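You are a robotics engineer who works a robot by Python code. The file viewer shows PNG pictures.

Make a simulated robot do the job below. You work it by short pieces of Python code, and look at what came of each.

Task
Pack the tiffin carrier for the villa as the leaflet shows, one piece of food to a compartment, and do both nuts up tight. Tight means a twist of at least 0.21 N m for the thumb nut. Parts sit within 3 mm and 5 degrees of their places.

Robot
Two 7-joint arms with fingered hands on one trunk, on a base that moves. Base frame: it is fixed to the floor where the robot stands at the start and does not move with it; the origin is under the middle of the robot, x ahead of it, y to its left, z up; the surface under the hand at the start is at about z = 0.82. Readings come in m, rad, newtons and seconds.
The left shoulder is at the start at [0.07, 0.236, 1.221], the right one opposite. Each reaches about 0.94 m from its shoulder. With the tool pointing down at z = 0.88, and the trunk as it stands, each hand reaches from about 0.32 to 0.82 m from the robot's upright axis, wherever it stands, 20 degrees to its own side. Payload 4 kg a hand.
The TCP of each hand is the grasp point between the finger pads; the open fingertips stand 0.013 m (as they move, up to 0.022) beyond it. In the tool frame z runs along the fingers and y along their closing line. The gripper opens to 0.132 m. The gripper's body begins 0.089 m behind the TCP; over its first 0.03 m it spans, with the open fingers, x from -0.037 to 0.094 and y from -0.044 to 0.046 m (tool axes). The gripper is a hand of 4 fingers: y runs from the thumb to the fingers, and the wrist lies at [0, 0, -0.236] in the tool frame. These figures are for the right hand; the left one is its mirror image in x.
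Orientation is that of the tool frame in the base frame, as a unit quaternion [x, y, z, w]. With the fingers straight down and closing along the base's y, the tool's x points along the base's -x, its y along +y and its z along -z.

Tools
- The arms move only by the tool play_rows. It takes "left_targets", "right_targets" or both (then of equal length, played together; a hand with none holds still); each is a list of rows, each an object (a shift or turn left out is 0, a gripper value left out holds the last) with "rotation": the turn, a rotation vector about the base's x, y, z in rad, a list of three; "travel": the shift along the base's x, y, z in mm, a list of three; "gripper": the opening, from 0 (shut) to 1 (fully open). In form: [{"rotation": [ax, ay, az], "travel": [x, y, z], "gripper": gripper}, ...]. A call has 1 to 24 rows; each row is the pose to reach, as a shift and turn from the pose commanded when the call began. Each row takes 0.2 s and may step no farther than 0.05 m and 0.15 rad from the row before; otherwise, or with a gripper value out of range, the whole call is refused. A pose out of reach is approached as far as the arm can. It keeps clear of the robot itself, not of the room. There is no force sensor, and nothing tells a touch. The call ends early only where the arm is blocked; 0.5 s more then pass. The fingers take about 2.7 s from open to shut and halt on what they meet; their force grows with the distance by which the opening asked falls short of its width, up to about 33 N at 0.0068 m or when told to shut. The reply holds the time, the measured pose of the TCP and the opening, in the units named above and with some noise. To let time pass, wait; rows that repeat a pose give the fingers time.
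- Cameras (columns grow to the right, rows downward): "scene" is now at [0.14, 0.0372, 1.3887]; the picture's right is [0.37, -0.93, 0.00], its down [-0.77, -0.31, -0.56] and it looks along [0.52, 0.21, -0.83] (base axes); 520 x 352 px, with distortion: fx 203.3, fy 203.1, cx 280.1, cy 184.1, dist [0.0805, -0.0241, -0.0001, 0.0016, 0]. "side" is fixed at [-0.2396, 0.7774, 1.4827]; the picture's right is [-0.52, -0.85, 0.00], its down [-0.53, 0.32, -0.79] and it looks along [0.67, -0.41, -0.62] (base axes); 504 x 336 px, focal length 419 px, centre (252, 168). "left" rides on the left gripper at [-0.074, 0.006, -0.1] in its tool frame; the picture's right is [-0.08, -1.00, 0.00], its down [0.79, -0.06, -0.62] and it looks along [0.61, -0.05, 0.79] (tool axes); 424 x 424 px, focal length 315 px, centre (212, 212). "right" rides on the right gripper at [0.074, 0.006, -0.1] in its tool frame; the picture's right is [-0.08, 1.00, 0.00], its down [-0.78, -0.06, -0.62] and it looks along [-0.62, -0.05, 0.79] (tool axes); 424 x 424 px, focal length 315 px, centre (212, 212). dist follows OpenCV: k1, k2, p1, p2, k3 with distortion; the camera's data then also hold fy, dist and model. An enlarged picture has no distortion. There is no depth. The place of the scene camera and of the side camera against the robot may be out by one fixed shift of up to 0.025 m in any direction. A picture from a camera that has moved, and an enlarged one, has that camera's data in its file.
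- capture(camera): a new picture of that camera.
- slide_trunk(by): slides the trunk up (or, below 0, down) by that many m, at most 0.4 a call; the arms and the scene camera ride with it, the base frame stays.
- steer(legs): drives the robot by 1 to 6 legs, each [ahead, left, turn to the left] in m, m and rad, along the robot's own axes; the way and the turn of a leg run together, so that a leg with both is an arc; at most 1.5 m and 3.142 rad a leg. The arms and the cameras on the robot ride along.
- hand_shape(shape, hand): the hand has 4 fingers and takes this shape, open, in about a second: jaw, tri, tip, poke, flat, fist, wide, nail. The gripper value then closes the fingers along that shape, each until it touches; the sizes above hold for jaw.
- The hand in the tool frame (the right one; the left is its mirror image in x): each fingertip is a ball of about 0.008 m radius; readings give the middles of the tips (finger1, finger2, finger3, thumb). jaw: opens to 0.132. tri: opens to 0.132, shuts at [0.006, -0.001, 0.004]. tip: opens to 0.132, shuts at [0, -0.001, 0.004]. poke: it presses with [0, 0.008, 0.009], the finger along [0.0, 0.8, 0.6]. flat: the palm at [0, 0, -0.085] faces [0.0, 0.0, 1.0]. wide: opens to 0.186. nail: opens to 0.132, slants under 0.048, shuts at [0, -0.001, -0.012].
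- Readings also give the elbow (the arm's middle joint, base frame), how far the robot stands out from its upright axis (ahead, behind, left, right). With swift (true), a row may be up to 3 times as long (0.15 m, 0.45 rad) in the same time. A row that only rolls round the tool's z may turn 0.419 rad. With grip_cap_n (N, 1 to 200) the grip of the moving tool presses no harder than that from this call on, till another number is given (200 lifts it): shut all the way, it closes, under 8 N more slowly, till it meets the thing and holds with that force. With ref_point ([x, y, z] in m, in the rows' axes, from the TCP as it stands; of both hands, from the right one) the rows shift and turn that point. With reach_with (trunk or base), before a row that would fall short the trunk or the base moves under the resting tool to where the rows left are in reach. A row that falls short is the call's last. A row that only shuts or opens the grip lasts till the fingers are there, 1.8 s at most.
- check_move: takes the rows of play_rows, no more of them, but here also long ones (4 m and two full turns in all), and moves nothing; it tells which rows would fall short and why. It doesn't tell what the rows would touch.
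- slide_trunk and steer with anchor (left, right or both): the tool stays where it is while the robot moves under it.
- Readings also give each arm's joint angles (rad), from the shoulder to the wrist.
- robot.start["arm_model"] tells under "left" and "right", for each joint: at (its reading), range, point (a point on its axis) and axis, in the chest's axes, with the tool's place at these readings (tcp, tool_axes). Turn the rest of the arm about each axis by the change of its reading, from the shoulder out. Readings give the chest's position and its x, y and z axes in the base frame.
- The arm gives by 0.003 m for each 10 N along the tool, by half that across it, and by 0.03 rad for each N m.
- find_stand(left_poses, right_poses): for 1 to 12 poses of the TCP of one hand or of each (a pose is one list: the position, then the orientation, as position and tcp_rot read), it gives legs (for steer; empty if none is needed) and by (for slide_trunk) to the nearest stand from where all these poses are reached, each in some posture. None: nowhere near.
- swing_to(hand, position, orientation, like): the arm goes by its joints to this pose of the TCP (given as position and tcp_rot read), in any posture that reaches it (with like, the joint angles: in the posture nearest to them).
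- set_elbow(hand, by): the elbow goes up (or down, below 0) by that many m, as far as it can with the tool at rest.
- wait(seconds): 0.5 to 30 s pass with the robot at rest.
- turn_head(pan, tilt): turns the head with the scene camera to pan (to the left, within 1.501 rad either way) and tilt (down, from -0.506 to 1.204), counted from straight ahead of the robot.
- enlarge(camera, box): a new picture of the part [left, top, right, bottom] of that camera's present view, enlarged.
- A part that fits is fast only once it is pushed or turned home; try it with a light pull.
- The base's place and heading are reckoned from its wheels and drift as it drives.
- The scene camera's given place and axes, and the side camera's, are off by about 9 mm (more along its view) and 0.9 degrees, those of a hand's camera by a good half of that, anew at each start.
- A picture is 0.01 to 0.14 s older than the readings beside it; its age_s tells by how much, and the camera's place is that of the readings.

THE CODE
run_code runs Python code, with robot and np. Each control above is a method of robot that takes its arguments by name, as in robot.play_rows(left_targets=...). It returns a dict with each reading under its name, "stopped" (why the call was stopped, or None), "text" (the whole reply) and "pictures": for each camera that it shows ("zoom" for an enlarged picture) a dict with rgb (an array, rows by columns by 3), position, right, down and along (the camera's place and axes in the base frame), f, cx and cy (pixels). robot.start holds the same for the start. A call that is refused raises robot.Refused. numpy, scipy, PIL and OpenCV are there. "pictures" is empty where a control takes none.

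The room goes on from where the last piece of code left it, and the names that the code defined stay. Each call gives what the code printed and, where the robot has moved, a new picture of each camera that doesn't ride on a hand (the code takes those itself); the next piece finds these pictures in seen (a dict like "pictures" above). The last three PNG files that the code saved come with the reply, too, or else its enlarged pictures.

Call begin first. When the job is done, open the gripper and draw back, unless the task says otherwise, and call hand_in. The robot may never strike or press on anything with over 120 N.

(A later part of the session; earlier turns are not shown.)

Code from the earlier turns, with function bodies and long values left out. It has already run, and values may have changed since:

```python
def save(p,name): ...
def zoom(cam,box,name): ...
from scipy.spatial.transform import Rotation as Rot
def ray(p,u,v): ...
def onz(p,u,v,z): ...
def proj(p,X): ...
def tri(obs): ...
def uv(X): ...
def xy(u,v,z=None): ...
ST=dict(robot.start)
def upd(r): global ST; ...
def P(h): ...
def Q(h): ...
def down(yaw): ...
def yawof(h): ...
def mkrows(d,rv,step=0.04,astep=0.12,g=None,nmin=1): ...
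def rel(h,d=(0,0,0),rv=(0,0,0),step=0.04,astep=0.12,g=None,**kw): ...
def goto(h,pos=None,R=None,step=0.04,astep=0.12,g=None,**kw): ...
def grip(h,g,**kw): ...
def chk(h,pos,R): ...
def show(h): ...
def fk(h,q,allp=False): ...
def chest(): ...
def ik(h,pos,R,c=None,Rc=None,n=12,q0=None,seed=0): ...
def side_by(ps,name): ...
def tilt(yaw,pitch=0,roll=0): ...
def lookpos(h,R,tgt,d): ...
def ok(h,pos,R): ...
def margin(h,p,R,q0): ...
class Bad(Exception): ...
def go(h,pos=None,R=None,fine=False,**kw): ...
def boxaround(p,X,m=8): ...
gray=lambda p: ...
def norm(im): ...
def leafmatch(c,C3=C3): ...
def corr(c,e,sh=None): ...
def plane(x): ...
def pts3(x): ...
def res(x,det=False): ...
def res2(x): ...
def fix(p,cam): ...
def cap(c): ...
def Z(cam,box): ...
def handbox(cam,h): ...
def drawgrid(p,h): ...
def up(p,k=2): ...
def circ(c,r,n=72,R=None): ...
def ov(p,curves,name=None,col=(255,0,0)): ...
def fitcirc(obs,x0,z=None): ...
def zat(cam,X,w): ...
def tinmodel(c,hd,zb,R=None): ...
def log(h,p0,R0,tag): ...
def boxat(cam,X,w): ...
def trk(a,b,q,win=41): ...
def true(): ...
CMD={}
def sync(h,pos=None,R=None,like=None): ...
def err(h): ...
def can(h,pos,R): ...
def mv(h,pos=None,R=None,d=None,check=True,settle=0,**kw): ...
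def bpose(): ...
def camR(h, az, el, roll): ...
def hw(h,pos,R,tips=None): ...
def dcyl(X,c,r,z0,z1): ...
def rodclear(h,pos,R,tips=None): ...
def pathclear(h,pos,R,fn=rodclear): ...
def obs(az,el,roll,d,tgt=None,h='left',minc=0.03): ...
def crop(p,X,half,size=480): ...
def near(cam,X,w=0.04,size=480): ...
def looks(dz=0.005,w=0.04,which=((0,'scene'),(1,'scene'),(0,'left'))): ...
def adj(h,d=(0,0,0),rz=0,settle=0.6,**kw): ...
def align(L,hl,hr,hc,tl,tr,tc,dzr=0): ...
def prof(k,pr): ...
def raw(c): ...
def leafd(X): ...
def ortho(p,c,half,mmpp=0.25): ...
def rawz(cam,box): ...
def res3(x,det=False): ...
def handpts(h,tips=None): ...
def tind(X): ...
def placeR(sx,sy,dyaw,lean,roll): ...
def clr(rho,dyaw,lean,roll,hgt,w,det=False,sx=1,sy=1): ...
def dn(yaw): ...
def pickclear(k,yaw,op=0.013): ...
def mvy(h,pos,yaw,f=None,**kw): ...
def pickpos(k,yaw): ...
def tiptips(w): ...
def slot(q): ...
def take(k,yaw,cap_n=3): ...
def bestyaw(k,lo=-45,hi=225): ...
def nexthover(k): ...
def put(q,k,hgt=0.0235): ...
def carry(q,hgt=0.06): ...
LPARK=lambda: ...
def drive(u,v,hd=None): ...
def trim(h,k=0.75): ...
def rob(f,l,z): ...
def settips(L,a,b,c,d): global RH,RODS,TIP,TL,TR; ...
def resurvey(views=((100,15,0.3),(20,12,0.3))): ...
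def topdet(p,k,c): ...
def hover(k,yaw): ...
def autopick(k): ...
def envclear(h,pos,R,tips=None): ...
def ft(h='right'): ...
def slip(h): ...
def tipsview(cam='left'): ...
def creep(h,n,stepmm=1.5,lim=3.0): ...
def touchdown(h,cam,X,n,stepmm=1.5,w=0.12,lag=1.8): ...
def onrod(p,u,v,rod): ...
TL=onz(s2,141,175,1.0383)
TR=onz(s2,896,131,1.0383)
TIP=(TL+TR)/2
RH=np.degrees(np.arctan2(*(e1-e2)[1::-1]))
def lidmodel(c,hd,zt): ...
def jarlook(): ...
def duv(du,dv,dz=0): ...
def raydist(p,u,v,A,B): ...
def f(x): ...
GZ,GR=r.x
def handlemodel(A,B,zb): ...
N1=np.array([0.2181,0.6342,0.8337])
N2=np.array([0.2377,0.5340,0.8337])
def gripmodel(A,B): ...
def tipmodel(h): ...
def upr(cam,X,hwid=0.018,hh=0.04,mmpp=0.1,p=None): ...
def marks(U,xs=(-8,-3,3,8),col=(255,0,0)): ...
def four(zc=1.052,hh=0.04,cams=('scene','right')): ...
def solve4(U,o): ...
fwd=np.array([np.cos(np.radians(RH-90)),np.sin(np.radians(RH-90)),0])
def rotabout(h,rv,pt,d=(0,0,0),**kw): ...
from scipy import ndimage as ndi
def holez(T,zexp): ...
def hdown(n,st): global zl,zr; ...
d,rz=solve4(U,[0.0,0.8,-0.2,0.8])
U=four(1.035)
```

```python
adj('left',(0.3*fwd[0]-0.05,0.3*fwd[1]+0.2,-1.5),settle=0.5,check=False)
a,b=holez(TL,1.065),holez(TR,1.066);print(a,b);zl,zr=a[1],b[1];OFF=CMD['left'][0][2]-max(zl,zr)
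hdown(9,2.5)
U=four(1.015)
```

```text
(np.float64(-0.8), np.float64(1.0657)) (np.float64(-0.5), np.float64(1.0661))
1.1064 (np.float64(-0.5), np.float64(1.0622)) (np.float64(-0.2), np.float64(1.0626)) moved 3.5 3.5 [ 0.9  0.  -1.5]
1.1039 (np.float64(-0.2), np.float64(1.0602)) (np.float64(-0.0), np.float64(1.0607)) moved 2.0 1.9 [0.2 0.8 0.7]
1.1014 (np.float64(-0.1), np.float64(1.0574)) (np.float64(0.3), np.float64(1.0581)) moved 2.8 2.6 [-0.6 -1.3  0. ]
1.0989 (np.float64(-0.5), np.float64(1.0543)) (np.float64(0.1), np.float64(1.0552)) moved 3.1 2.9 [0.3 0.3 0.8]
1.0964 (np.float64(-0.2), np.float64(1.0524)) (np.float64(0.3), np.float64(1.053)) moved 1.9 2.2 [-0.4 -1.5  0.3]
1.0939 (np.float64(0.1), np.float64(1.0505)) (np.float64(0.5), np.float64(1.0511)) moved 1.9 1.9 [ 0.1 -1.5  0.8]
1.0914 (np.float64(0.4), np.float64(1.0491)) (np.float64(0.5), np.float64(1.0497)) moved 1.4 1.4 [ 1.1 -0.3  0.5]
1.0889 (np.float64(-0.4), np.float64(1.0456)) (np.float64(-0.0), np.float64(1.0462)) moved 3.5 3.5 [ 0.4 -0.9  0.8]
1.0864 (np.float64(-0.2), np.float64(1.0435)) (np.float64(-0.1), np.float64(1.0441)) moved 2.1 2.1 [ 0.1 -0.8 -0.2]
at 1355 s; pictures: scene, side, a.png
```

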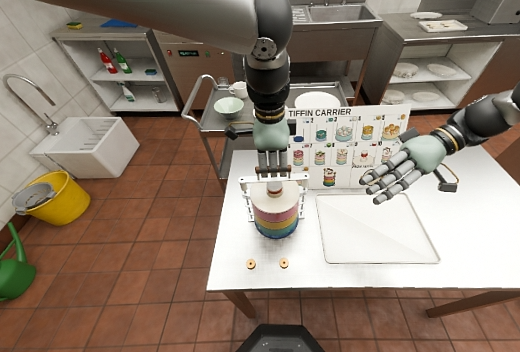

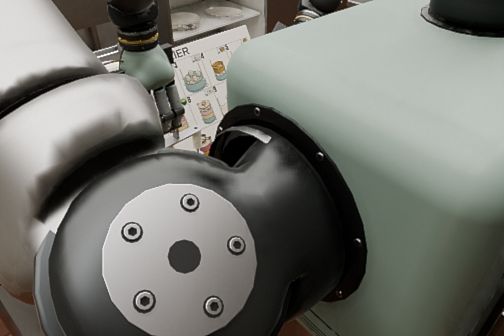

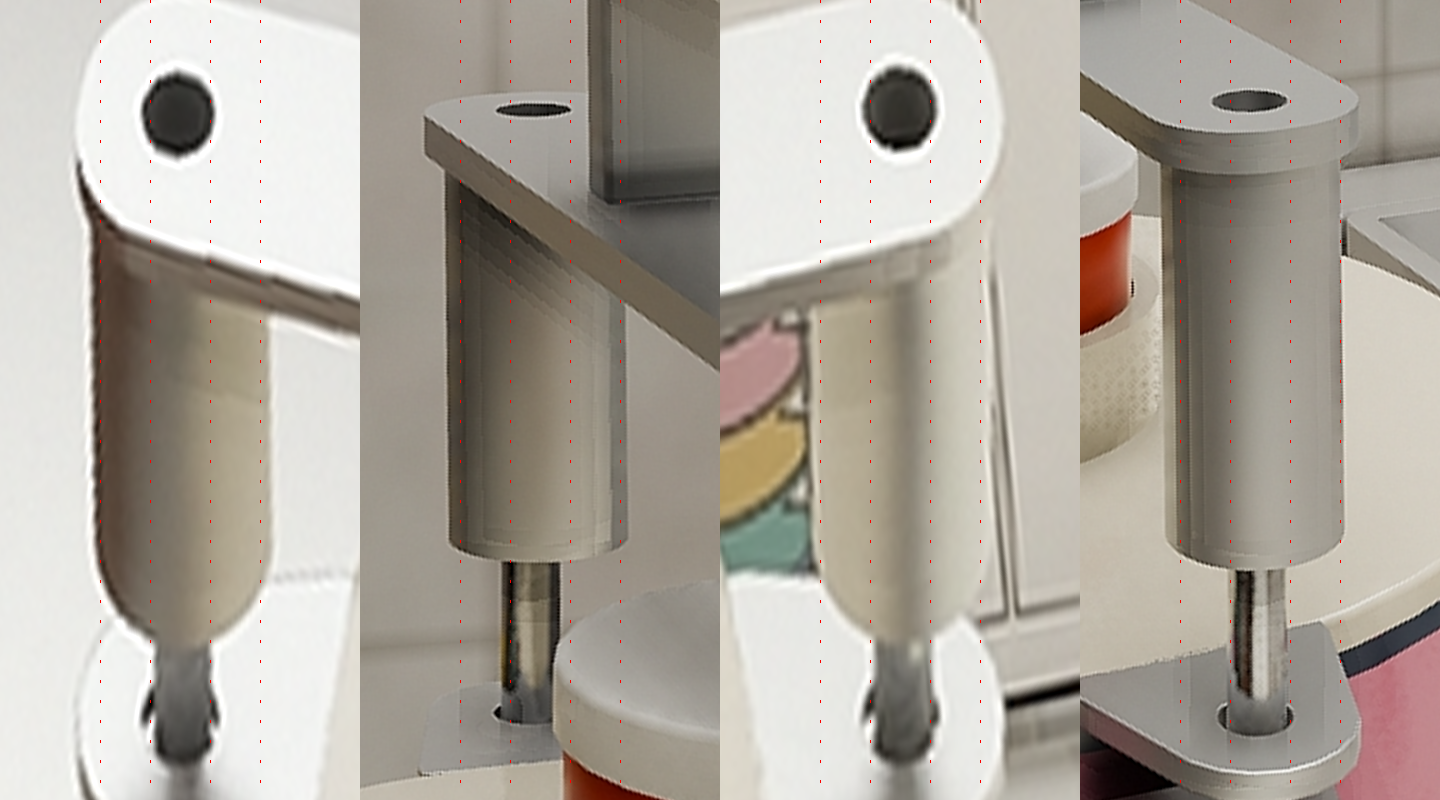

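```python
for i in range(6):
    adj('left',(0,0,-2.5),settle=0.5,check=False);e=err('left');print(round(CMD['left'][0][2],4),e)
    if e[0][2]>2.5 or np.abs(e[1][:2]).max()>14: print('held');break
U=four(1.01)
```

```text
1.0839 (array([-1.1, -0.2, -0.5]), array([5. , 1.5, 4.3]))
1.0814 (array([-0.3,  0.1, -0.6]), array([5. , 1.5, 4.3]))
1.0789 (array([ 0.5, -1.2, -0.1]), array([5. , 1.5, 4.3]))
1.0764 (array([ 0.9, -0.1, -0.2]), array([5. , 1.5, 4.3]))
1.0739 (array([-0.2,  0.8,  0.5]), array([5. , 1.5, 4.3]))
1.0714 (array([-0.,  0., -1.]), array([5. , 1.5, 4.3]))
at 1362 s; pictures: scene, side, a.png
```

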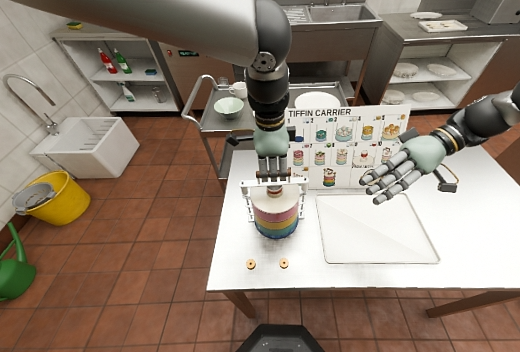

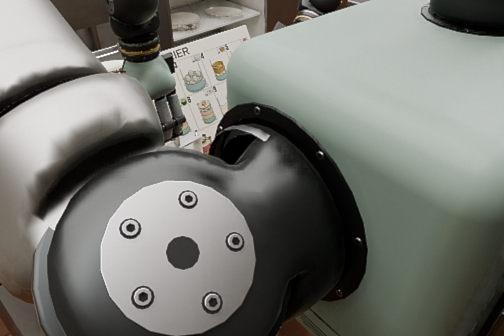

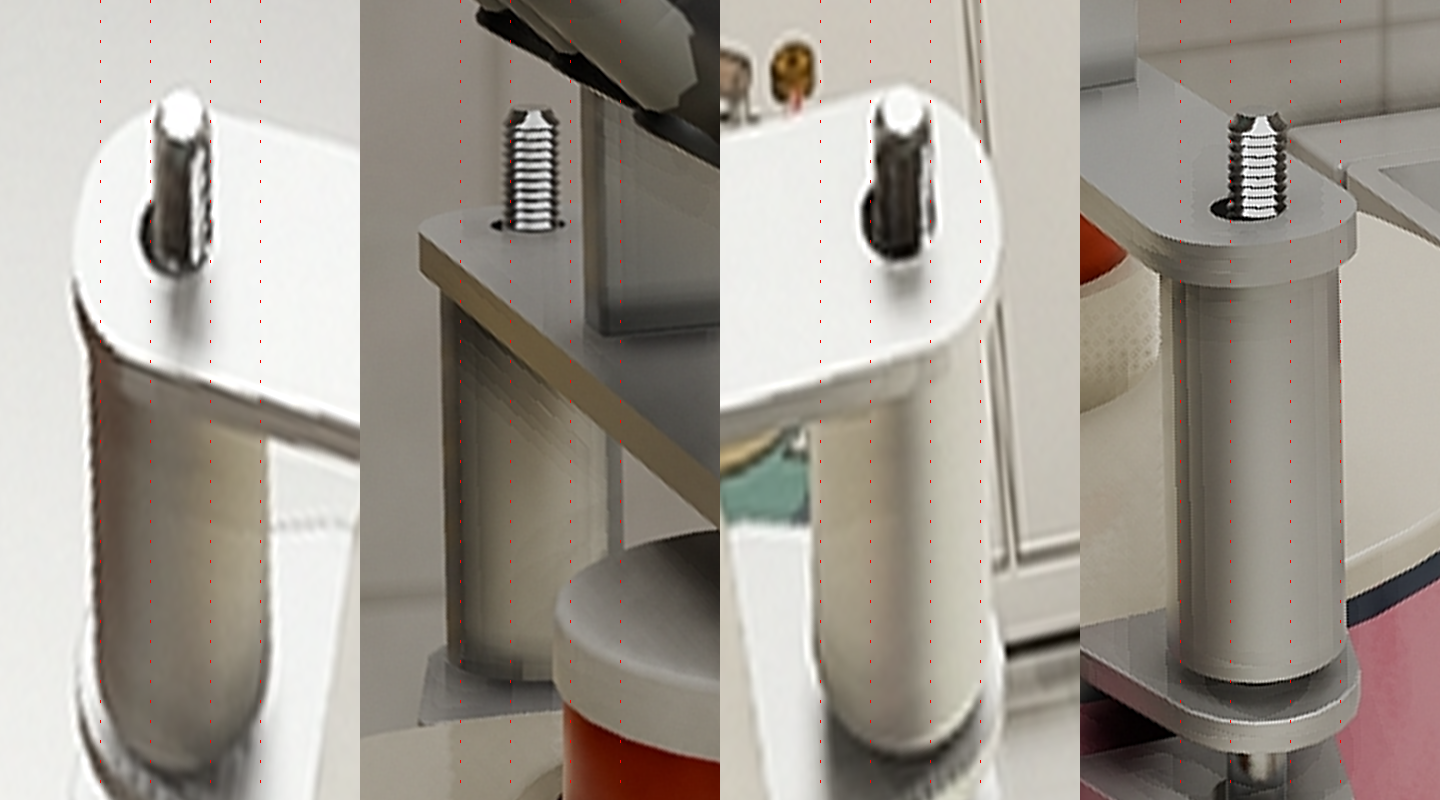

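```python
adj('left',(0,0,-2.2),settle=0.5,check=False);print(err('left'))
print(grip('left',0.22),ft('left'));print(grip('left',0.42),ft('left'))
upd(robot.wait(seconds=0.5))
U=four(1.01)
```

```text
(array([ 0.4, -0.9, -0.3]), array([5. , 1.5, 4.3]))
0.0285 [[22.0, 6.0], [22.0, 5.0], [22.0, 5.0], [-26.0, 4.0]]
0.0544 [[35.0, 7.0], [36.0, 5.0], [35.0, 5.0], [-37.0, 5.0]]
at 1366 s; pictures: scene, side, a.png
```

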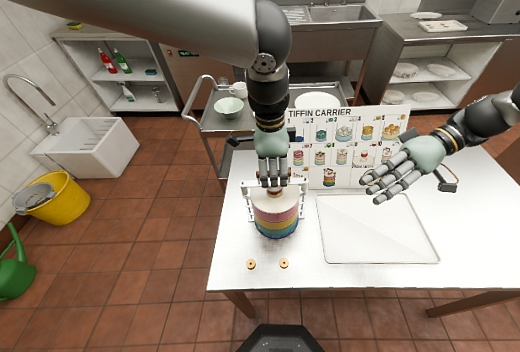

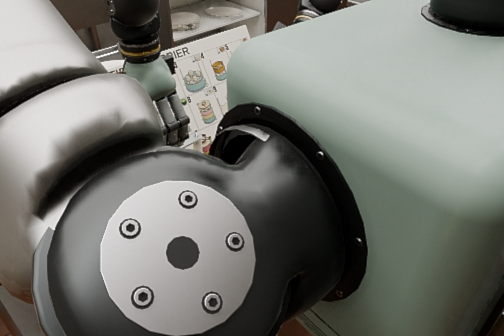

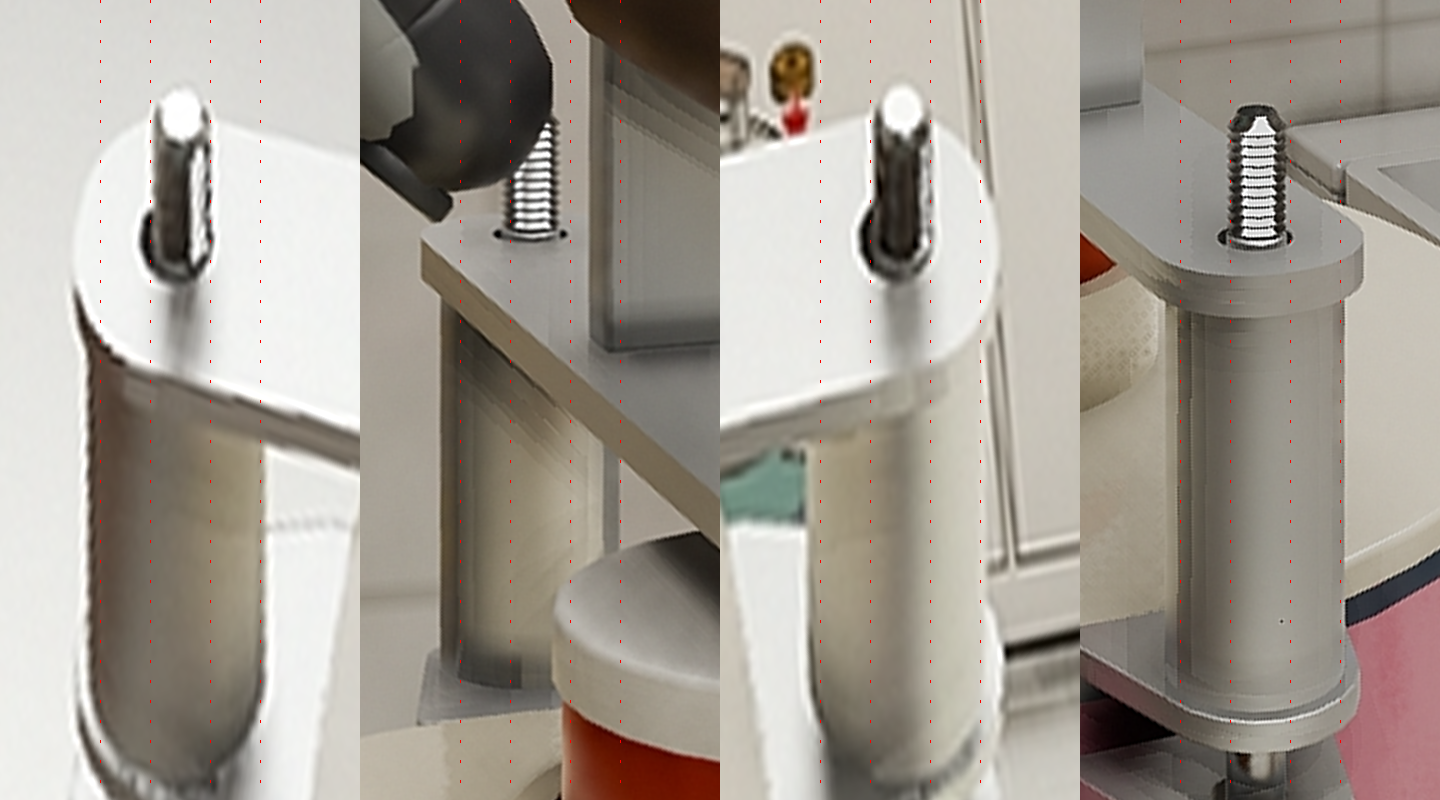

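```python
mv('left',d=[0,0,0.10],step=0.02,settle=0.5)
mv('left',CMD['left'][0],down(RH),settle=0.5)
out=[]
for sh in ['tri','tip','nail','jaw']:
    upd(robot.hand_shape(shape=sh,hand='left'))
    for g in [0.28,0.2]:
        w=grip('left',g);upd(robot.wait(seconds=0.5));print(sh,g,ST['left_grip_width'],np.round(np.array(ST['left_fingertips'])*1000,1).tolist())
    out.append(near('right',CMD['left'][0]+[0,0,0.02],0.2,480))
    out.append(near('scene',CMD['left'][0]+[0,0,0.02],0.2,480))
side_by(out[0::2],'a.png');side_by(out[1::2],'b.png')
```

```text
tri 0.28 0.0373 [[-22.6, 26.0, 4.7], [0.3, 25.3, 5.6], [23.6, 103.3, -11.8], [0.0, -28.9, 3.1]]
tri 0.2 0.0254 [[-23.8, 21.0, 4.8], [-0.4, 21.3, 5.2], [22.7, 101.3, -11.4], [0.1, -22.0, 3.9]]
tip 0.28 0.0371 [[-23.2, 98.0, -8.5], [-0.4, 25.6, 5.7], [22.2, 99.3, -9.0], [-0.8, -27.1, 4.0]]
tip 0.2 0.0263 [[-22.7, 99.9, -9.9], [-0.3, 21.1, 4.8], [23.0, 101.1, -10.4], [0.3, -22.8, 3.8]]
nail 0.28 0.0375 [[-23.9, 99.0, -9.5], [-0.5, 26.2, -11.1], [23.5, 99.8, -10.0], [0.5, -28.5, -11.3]]
nail 0.2 0.026 [[-23.6, 102.1, -12.5], [0.4, 20.0, -11.2], [22.8, 99.0, -9.3], [-0.3, -22.6, -12.0]]
jaw 0.28 0.0377 [[-23.1, 26.2, 4.8], [-0.6, 25.8, 5.3], [23.5, 25.2, 4.3], [0.5, -28.3, 2.9]]
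jaw 0.2 0.026 [[-23.5, 21.3, 4.4], [0.0, 21.1, 4.7], [24.3, 20.5, 4.8], [0.3, -23.1, 3.6]]
at 1392 s; pictures: scene, side, a.png, b.png
```

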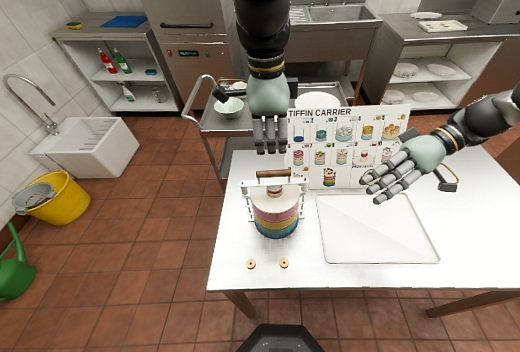

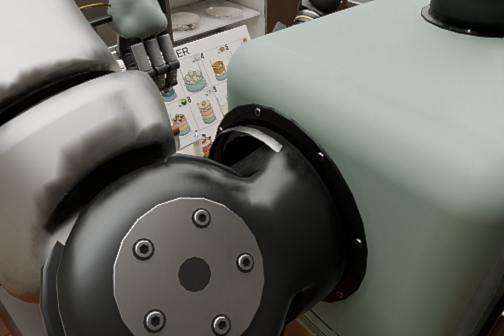

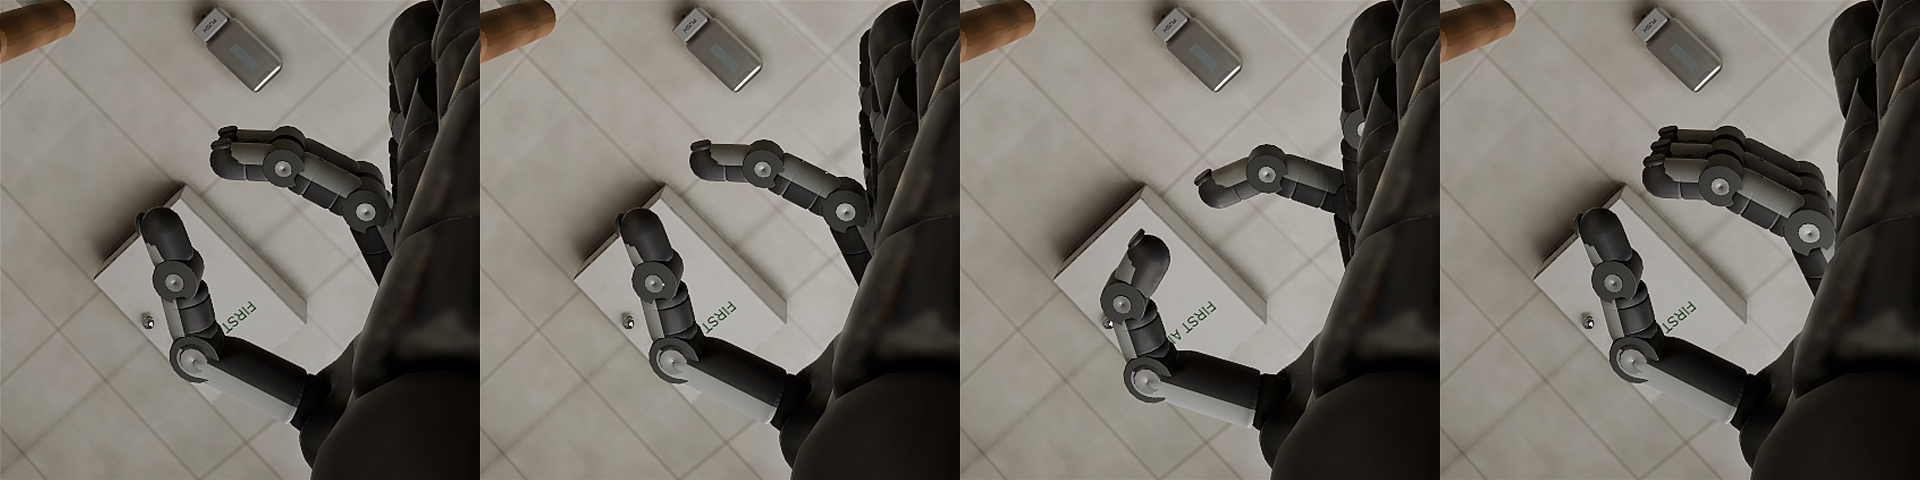

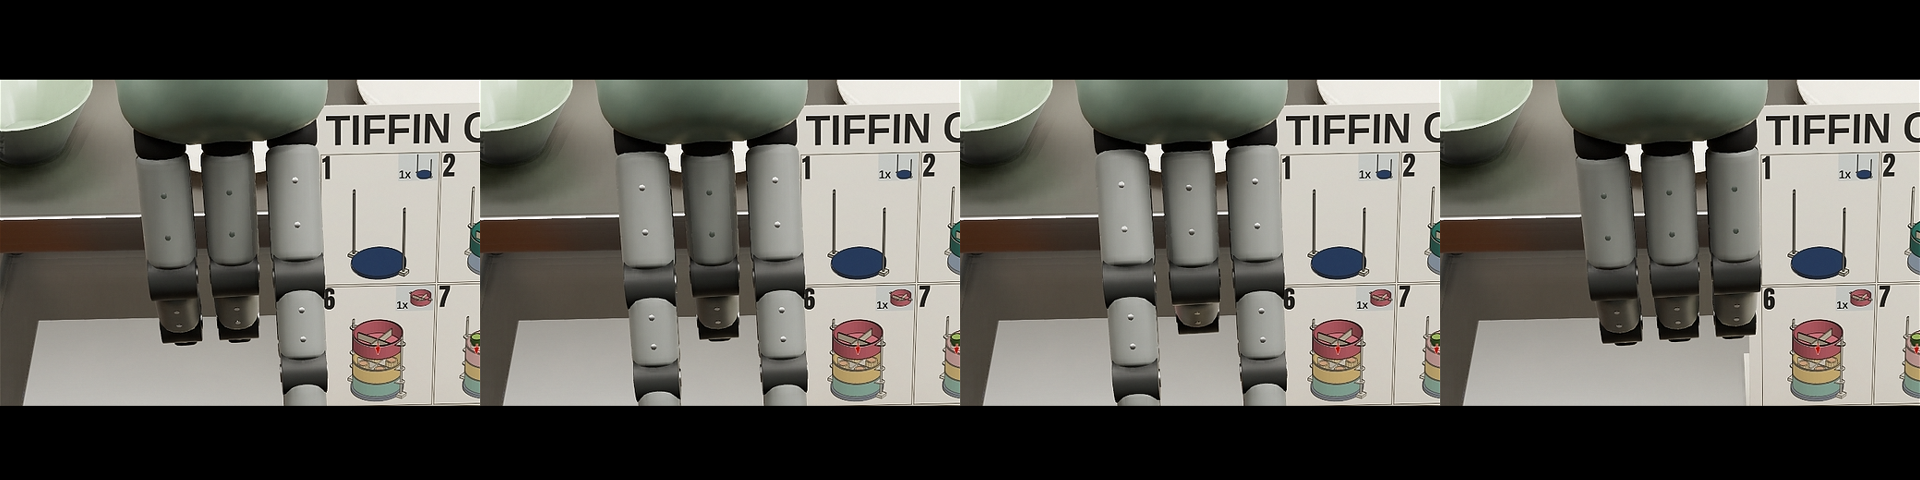

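```python
upd(robot.hand_shape(shape='tip',hand='left'));grip('left',0.33)
U=[upr(c,np.r_[T[:2],1.045],hh=0.035,hwid=0.024) for T in (TL,TR) for c in ('scene','right')]
side_by([marks(u,(-14,-3,3,14)) for u in U],'a.png')
O=[ortho(zat('scene',N,0.06),N,0.025,0.1) for N in (N1,N2)]
side_by([o[0] for o in O],'b.png')
S=zat('scene',TIP+[0,0,0.01],0.24);Rr=zat('right',TIP+[0,0,0.01],0.16)
e=(TL-TR)/np.linalg.norm(TL-TR)
Rg=Rot.from_euler('z',RH,degrees=True)*Rot.from_euler('y',90,degrees=True)
GM=[circ(np.r_[(TIP+s*0.0465*e)[:2],1.0621],GR,24,Rg) for s in (-1,1)]
side_by([ov(up(S,2),GM),ov(up(Rr,2),GM)],'c.png')
```

```text
at 1396 s; pictures: scene, side, a.png, b.png, c.png
```

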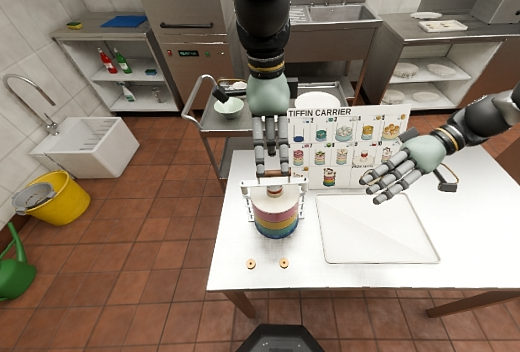

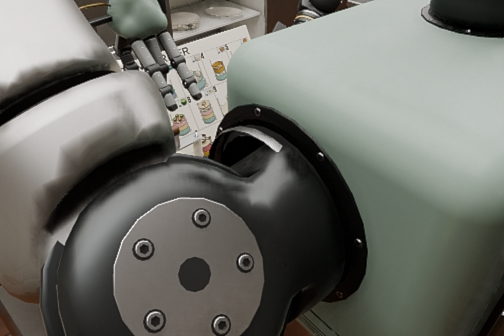

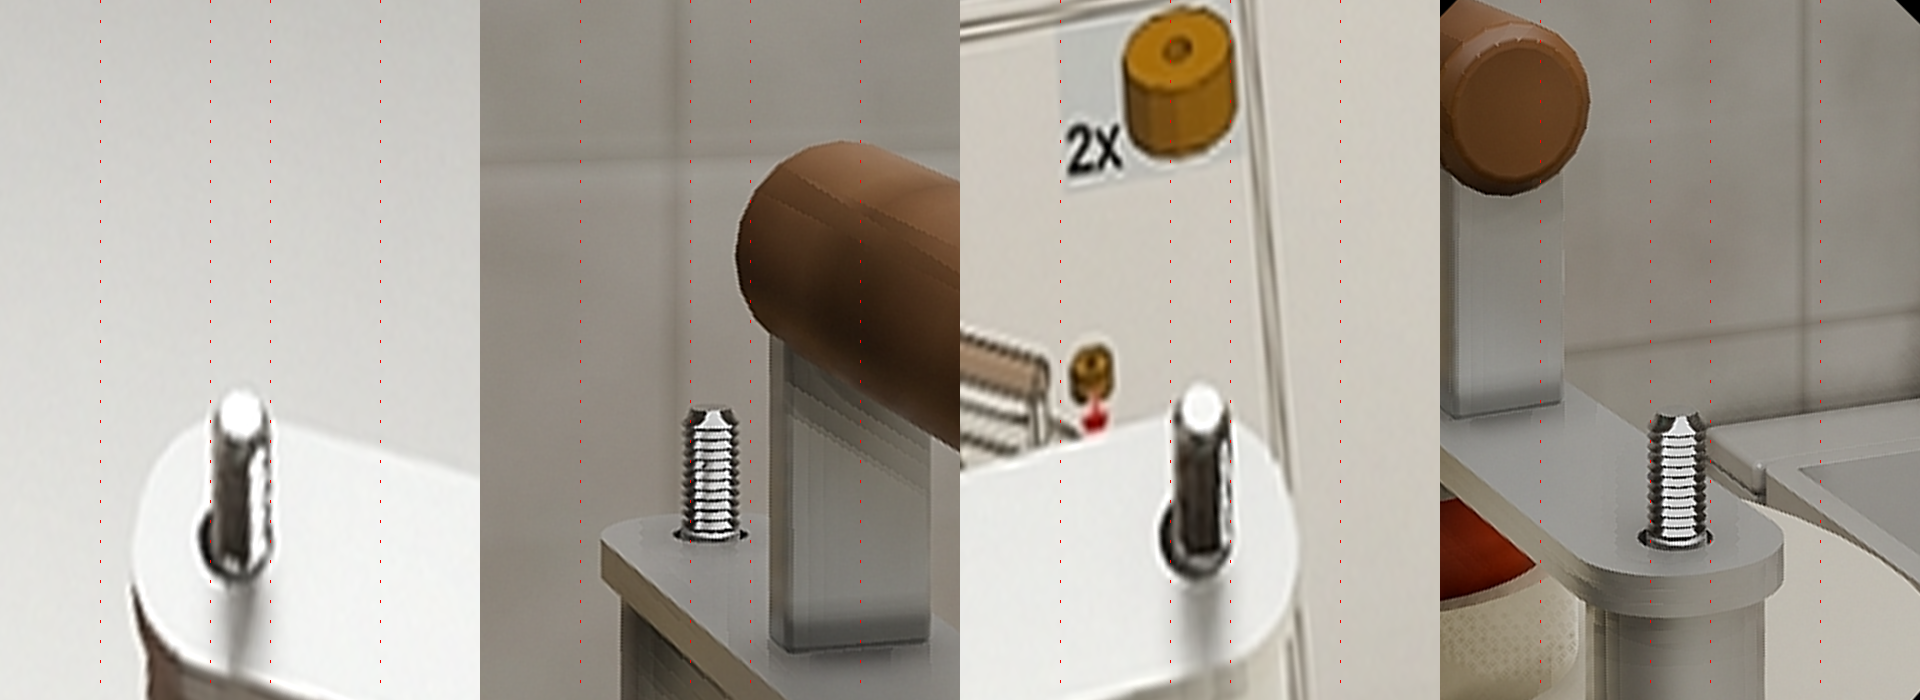

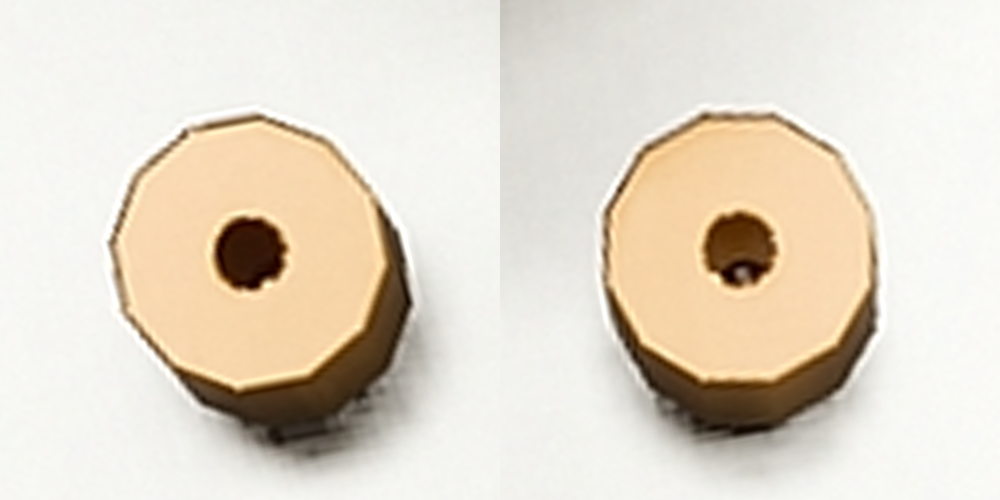

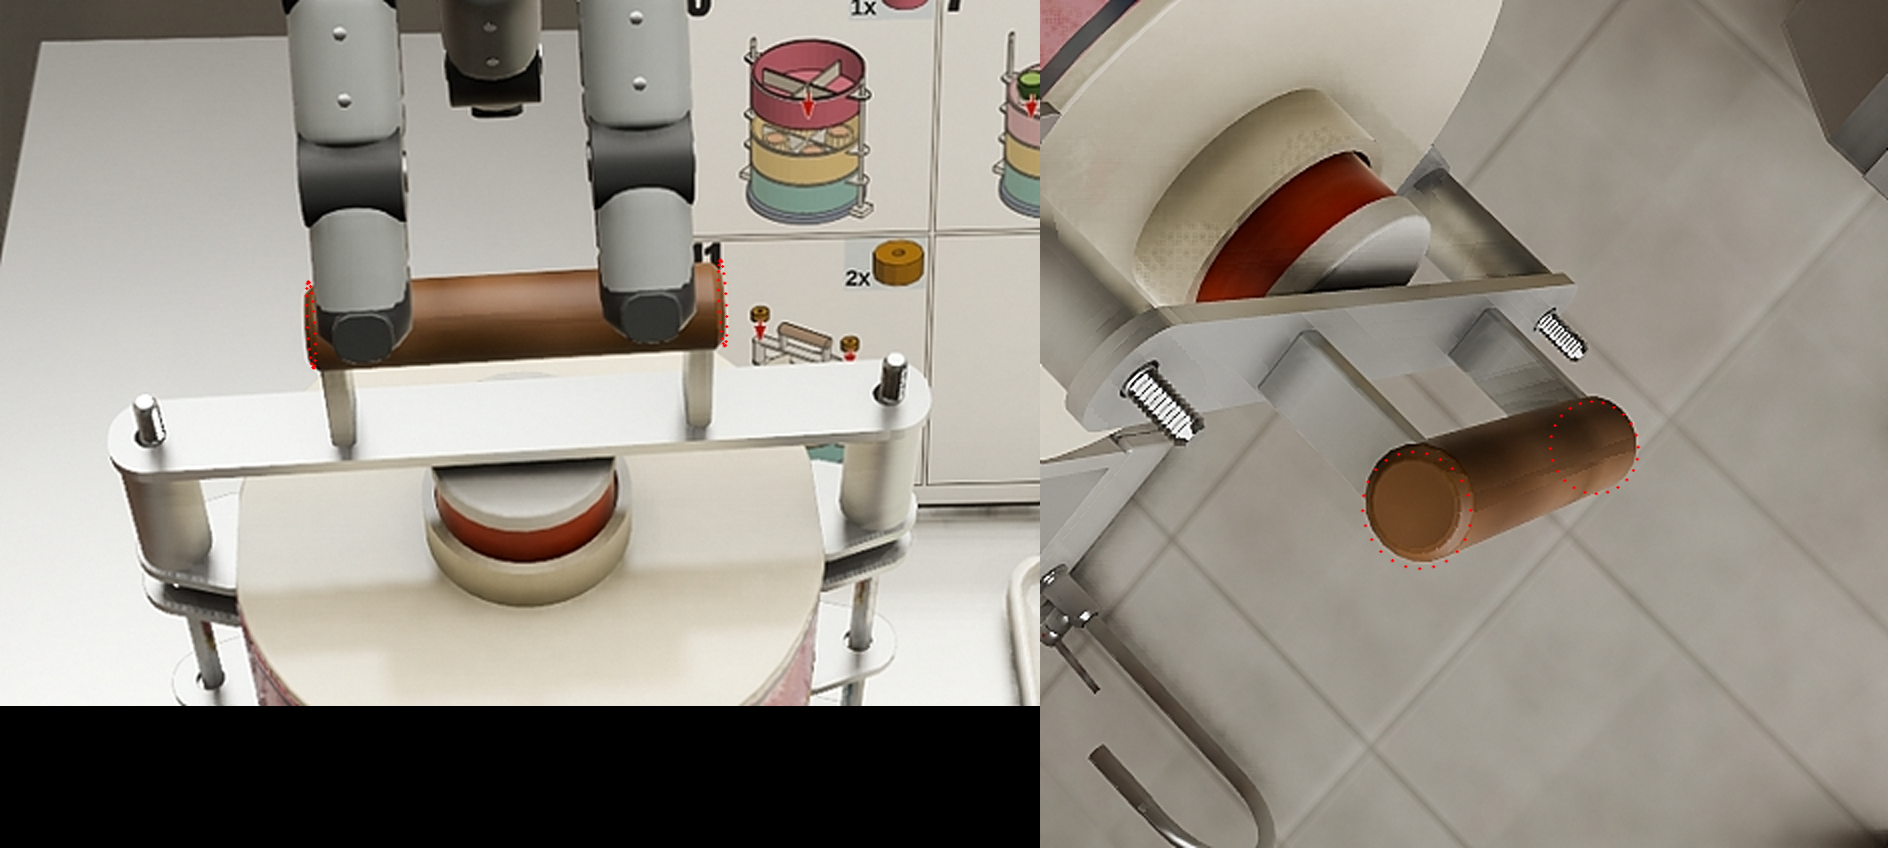

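```python
N1=np.array([0.2178,0.6341,0.8337]);N2=np.array([0.2379,0.5350,0.8337])
BAR=1.0265
def carrierd(X):
    e=(TL-TR);e[2]=0;e/=np.linalg.norm(e);n=np.array([e[1],-e[0],0]);D=X-np.r_[TIP[:2],0]
    a=np.abs(D@e);b=np.abs(D@n);z=X[:,2]
    pos=lambda v:np.maximum(v,0)
    grip_=np.hypot(pos(a-0.0465),pos(np.hypot(b,z-1.0618)-0.0097))
    post=np.sqrt(pos(np.abs(a-0.041)-0.003)**2+pos(b-0.007)**2+pos(np.abs(z-1.04)-0.016)**2)
    bar=np.hypot(pos(np.hypot(pos(a-0.088),b)-0.0107),pos(np.abs(z-(BAR-0.002))-0.002))
    stack=np.hypot(pos(np.hypot(a,b)-0.078),pos(z-0.9845))
    ears=np.hypot(pos(np.hypot(pos(a-0.088),b)-0.014),pos(z-0.9845))
    slv=np.hypot(pos(np.hypot(a-0.088,b)-0.009),pos(z-BAR))
    jar=np.hypot(pos(np.hypot(a,b)-0.021),pos(z-1.015))
    return np.min([grip_,post,bar,stack,ears,slv,jar],0)
def fullclear(h,pos,R,tips=None):
    X,r=hw(h,pos,R,tips)
    return min((leafd(X)-r).min(),(carrierd(X)-r).min())
def tipsfor(w,idle=0.1,shape='tip'):
    y=w/2+0.008
    o=[idle,-0.01] if shape=='tip' else [y-.001,0.005]
    return [[-0.023,*o],[0,y-0.001,0.005],[0.023,*o],[0,-y-0.001,0.004]]
for nm,T in (('R',TR),('L',TL)):
  for zt in (1.053,1.0405):
    for sh,idle in (('tip',0.1),('tip',0.07),('jaw',0)):
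        ok=[y for y in range(0,200,2) if fullclear('left',np.r_[T[:2],zt-0.004+0.005],down(y),tipsfor(0.036,idle,sh))>0.003]
        seg=np.split(np.array(ok),np.where(np.diff(ok)>2)[0]+1)
        print(nm,zt,sh,idle,[(s[0],s[-1]) for s in seg if len(s)])
c,Rc_=chest();qn=np.array(ST['left_joint angles'])
for N,f0 in ((N2,0),(N1,12.5)):
    for y in (90,120,150,180):
        p=np.r_[N[:2],0.835];R=down(y+f0)
        print(N,y+f0,round(fullclear('left',p,R,tipsfor(0.044)),3),round(margin('left',Rc_.T@(p-c),Rot.from_matrix(Rc_.T)*R,qn)[0],2),round(margin('left',Rc_.T@(p+[0,0,0.27]-c),Rot.from_matrix(Rc_.T)*R,qn)[0],2))
```

```text
R 1.053 tip 0.1 [(np.int64(42), np.int64(164))]
R 1.053 tip 0.07 [(np.int64(50), np.int64(164))]
R 1.053 jaw 0 [(np.int64(76), np.int64(164))]
R 1.0405 tip 0.1 [(np.int64(52), np.int64(162))]
R 1.0405 tip 0.07 [(np.int64(52), np.int64(162))]
R 1.0405 jaw 0 [(np.int64(84), np.int64(162))]
L 1.053 tip 0.1 [(np.int64(44), np.int64(164))]
L 1.053 tip 0.07 [(np.int64(44), np.int64(158))]
L 1.053 jaw 0 [(np.int64(44), np.int64(132))]
L 1.0405 tip 0.1 [(np.int64(46), np.int64(156))]
L 1.0405 tip 0.07 [(np.int64(46), np.int64(156))]
L 1.0405 jaw 0 [(np.int64(46), np.int64(124))]
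[0.2379 0.535  0.8337] 90 0.023 0.43 0.36
[0.2379 0.535  0.8337] 120 0.02 0.43 0.36
[0.2379 0.535  0.8337] 150 0.036 0.43 0.36
[0.2379 0.535  0.8337] 180 0.027 0.43 0.36
[0.2178 0.6341 0.8337] 102.5 0.043 0.41 0.16
[0.2178 0.6341 0.8337] 132.5 0.05 0.41 0.16
[0.2178 0.6341 0.8337] 162.5 0.04 0.41 0.16
[0.2178 0.6341 0.8337] 192.5 0.047 0.41 0.16
at 1396 s; pictures: none, as the robot has not moved
```

```python
p=np.r_[N2[:2],1.12];print(pathclear('left',p,down(150),fullclear))
mvy('left',p,150,step=0.03)
p=np.r_[N2[:2],0.868];print(pathclear('left',p,down(150),fullclear))
mv('left',p,step=0.03,settle=0.8);print(err('left'),ft('left'))
Lc=zat('left',N2,0.09)
def nutmodel(c,ph=0): 
    return [circ(c,0.0139,12,Rot.from_euler('z',ph+15,degrees=True)),circ(c,0.0035,12)]
side_by([ov(up(Lc,2),nutmodel(N2)),up(cap('left'),2)],'a.png')
```

```text
0.07235431256596658
0.03637605620386595
(array([ 0.2,  4. , -1.6]), array([1. , 3.9, 1.6])) [[102.0, -12.0], [30.0, 5.0], [102.0, -11.0], [-31.0, 4.0]]
at 1401 s; pictures: scene, side, a.png
```

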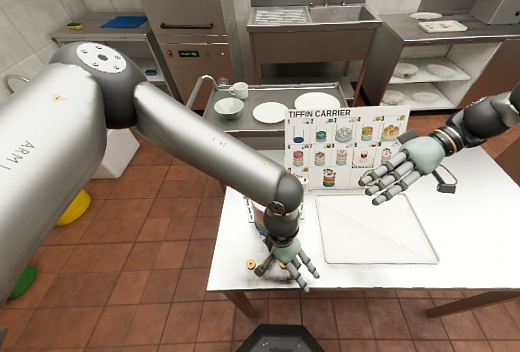

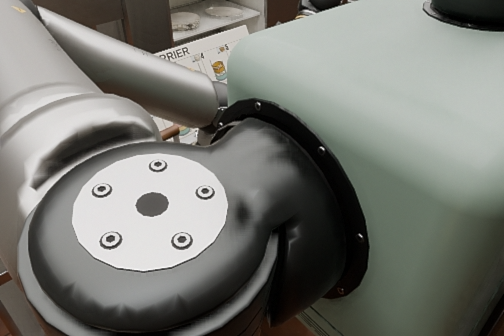

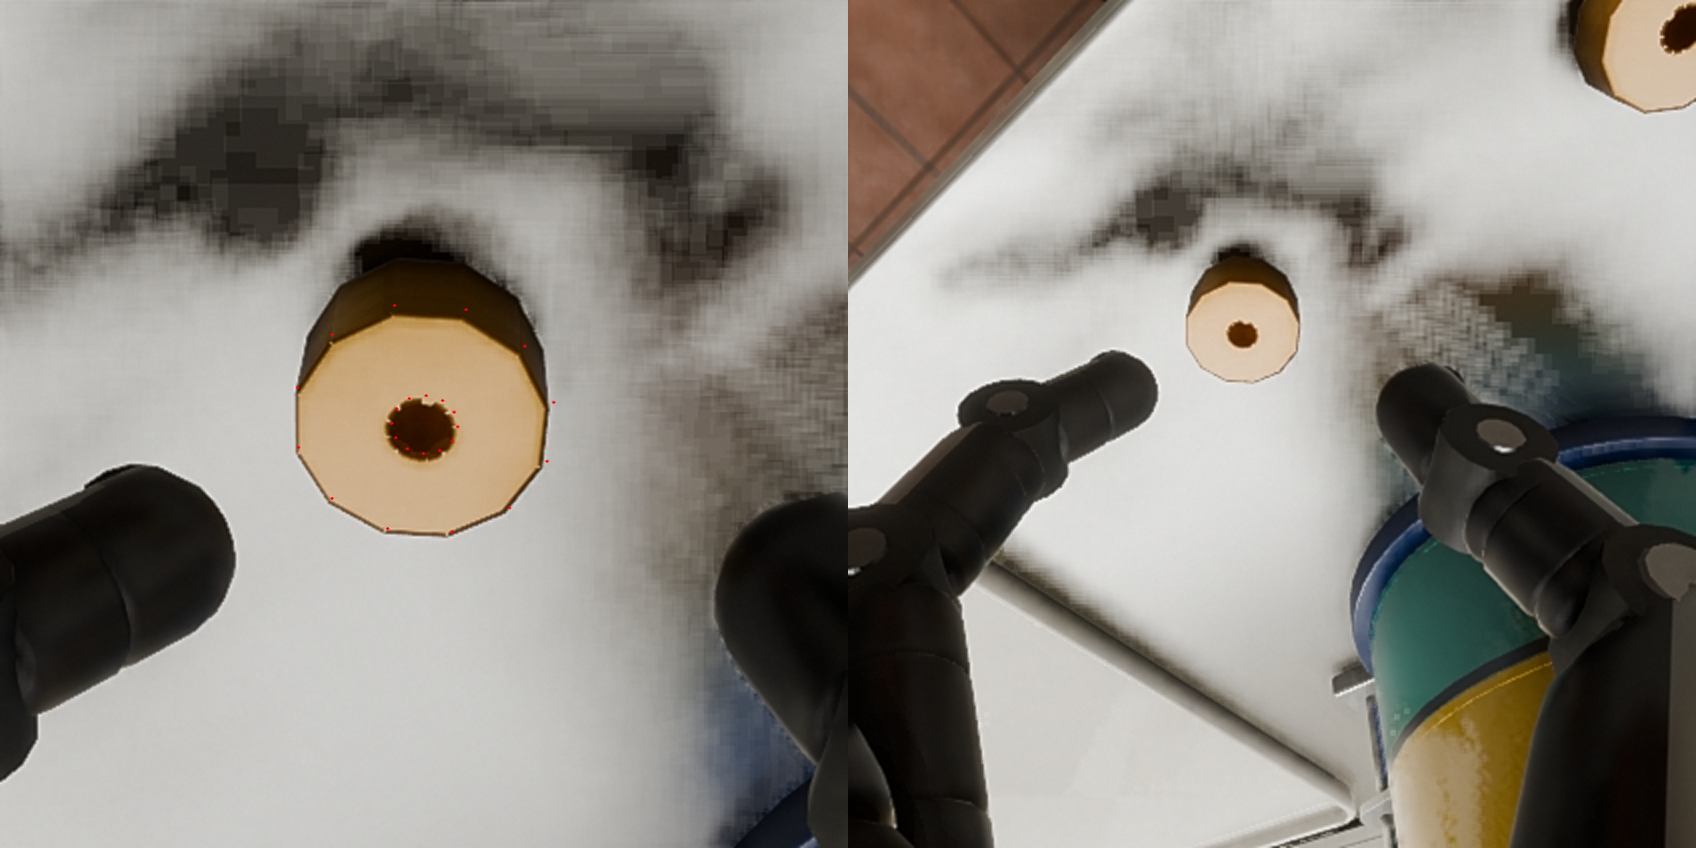

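```python
print(trim('left',1.0))
mv('left',np.r_[N2[:2],0.847],step=0.02,settle=0.8);print(err('left'))
def holexy(cam,X,show_=False,p=None):
    p=p or zat(cam,X,0.05);im,W=ortho(p,X,0.0085,0.1);g=im.astype(float).mean(2)
    th=(np.percentile(g,5)+np.percentile(g,75))/2;m=ndi.binary_fill_holes(g<th);lab,n=ndi.label(m)
    best=None
    for k in range(1,n+1):
        yy,xx=np.nonzero(lab==k)
        if len(yy)<1500: continue
        dd=np.hypot(xx.mean()-85,yy.mean()-85)
        if best is None or dd<best[0]: best=(dd,W[yy,xx].mean(0),len(yy))
    if best is None: return None,p,im
    return best[1],p,im
X,p,im=holexy('left',N2);print(X,Q('left').inv().apply(X-P('left'))*1000)
side_by([up(zat('left',N2,0.09),2),im],'a.png')
```

```text
[ 0.2  4.  -1.6]
(array([-1.4, -2.3,  1.4]), array([1. , 3.9, 1.6]))
[0.2398 0.5344 0.8337] [ 2.1262 -3.1302 14.6887]
at 1402 s; pictures: scene, side, a.png
```

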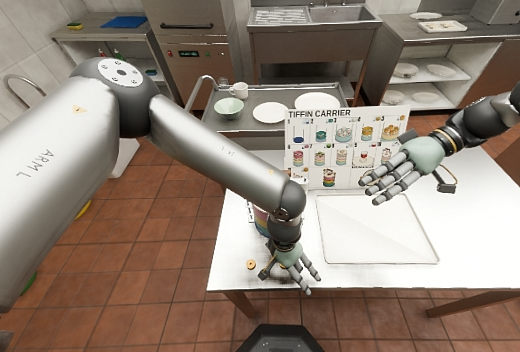

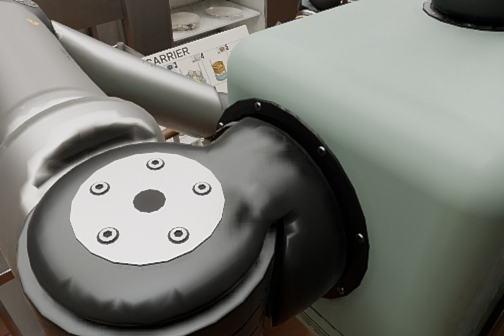

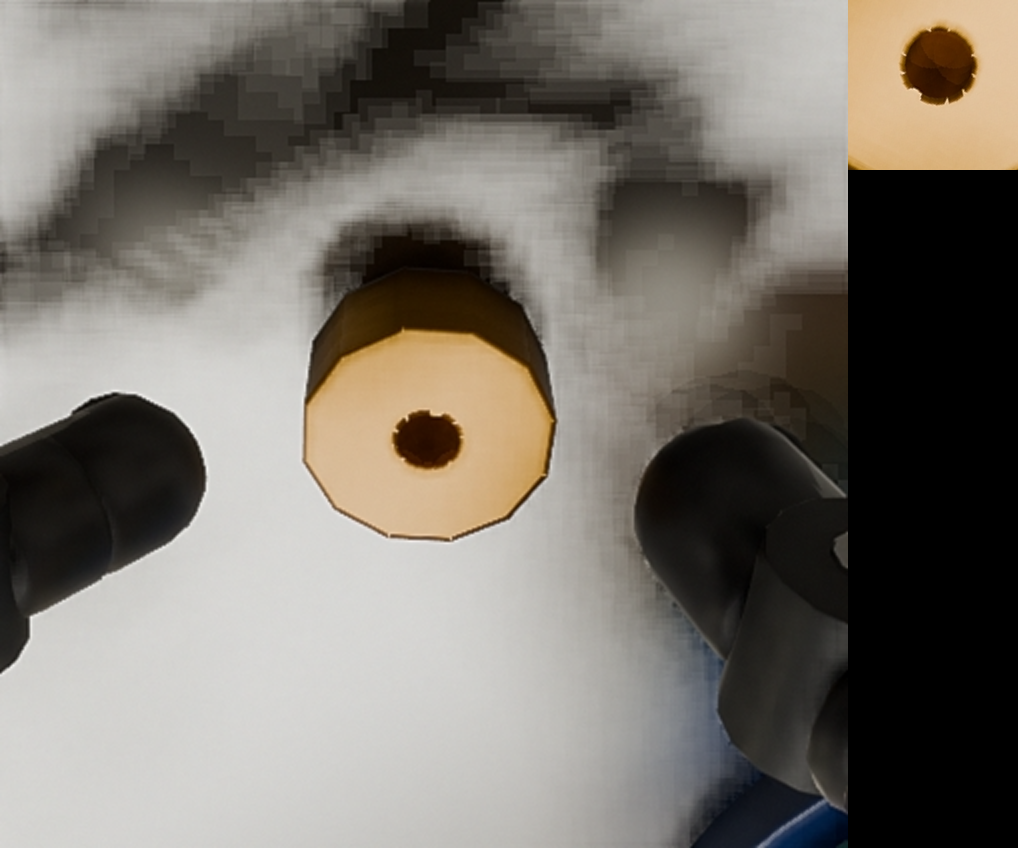

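```python
dt=Q('left').apply([0.0015,-0.0022,0]);dt[2]=0
mv('left',np.r_[(CMD['left'][0]+dt)[:2],0.8352],step=0.006,settle=0.8);print(err('left'),ft('left'))
X,p,im=holexy('left',N2);print(X,Q('left').inv().apply(X-P('left'))*1000)
side_by([up(zat('left',N2,0.09),2),near('right',N2,0.09,848)],'a.png')
```

```text
(array([-1.5, -2.7,  3.9]), array([1. , 3.9, 1.6])) [[102.0, -12.0], [30.0, 5.0], [102.0, -11.0], [-31.0, 4.0]]
[0.2386 0.5339 0.8337] [-0.2998 -0.2441  5.4009]
at 1404 s; pictures: scene, side, a.png
```

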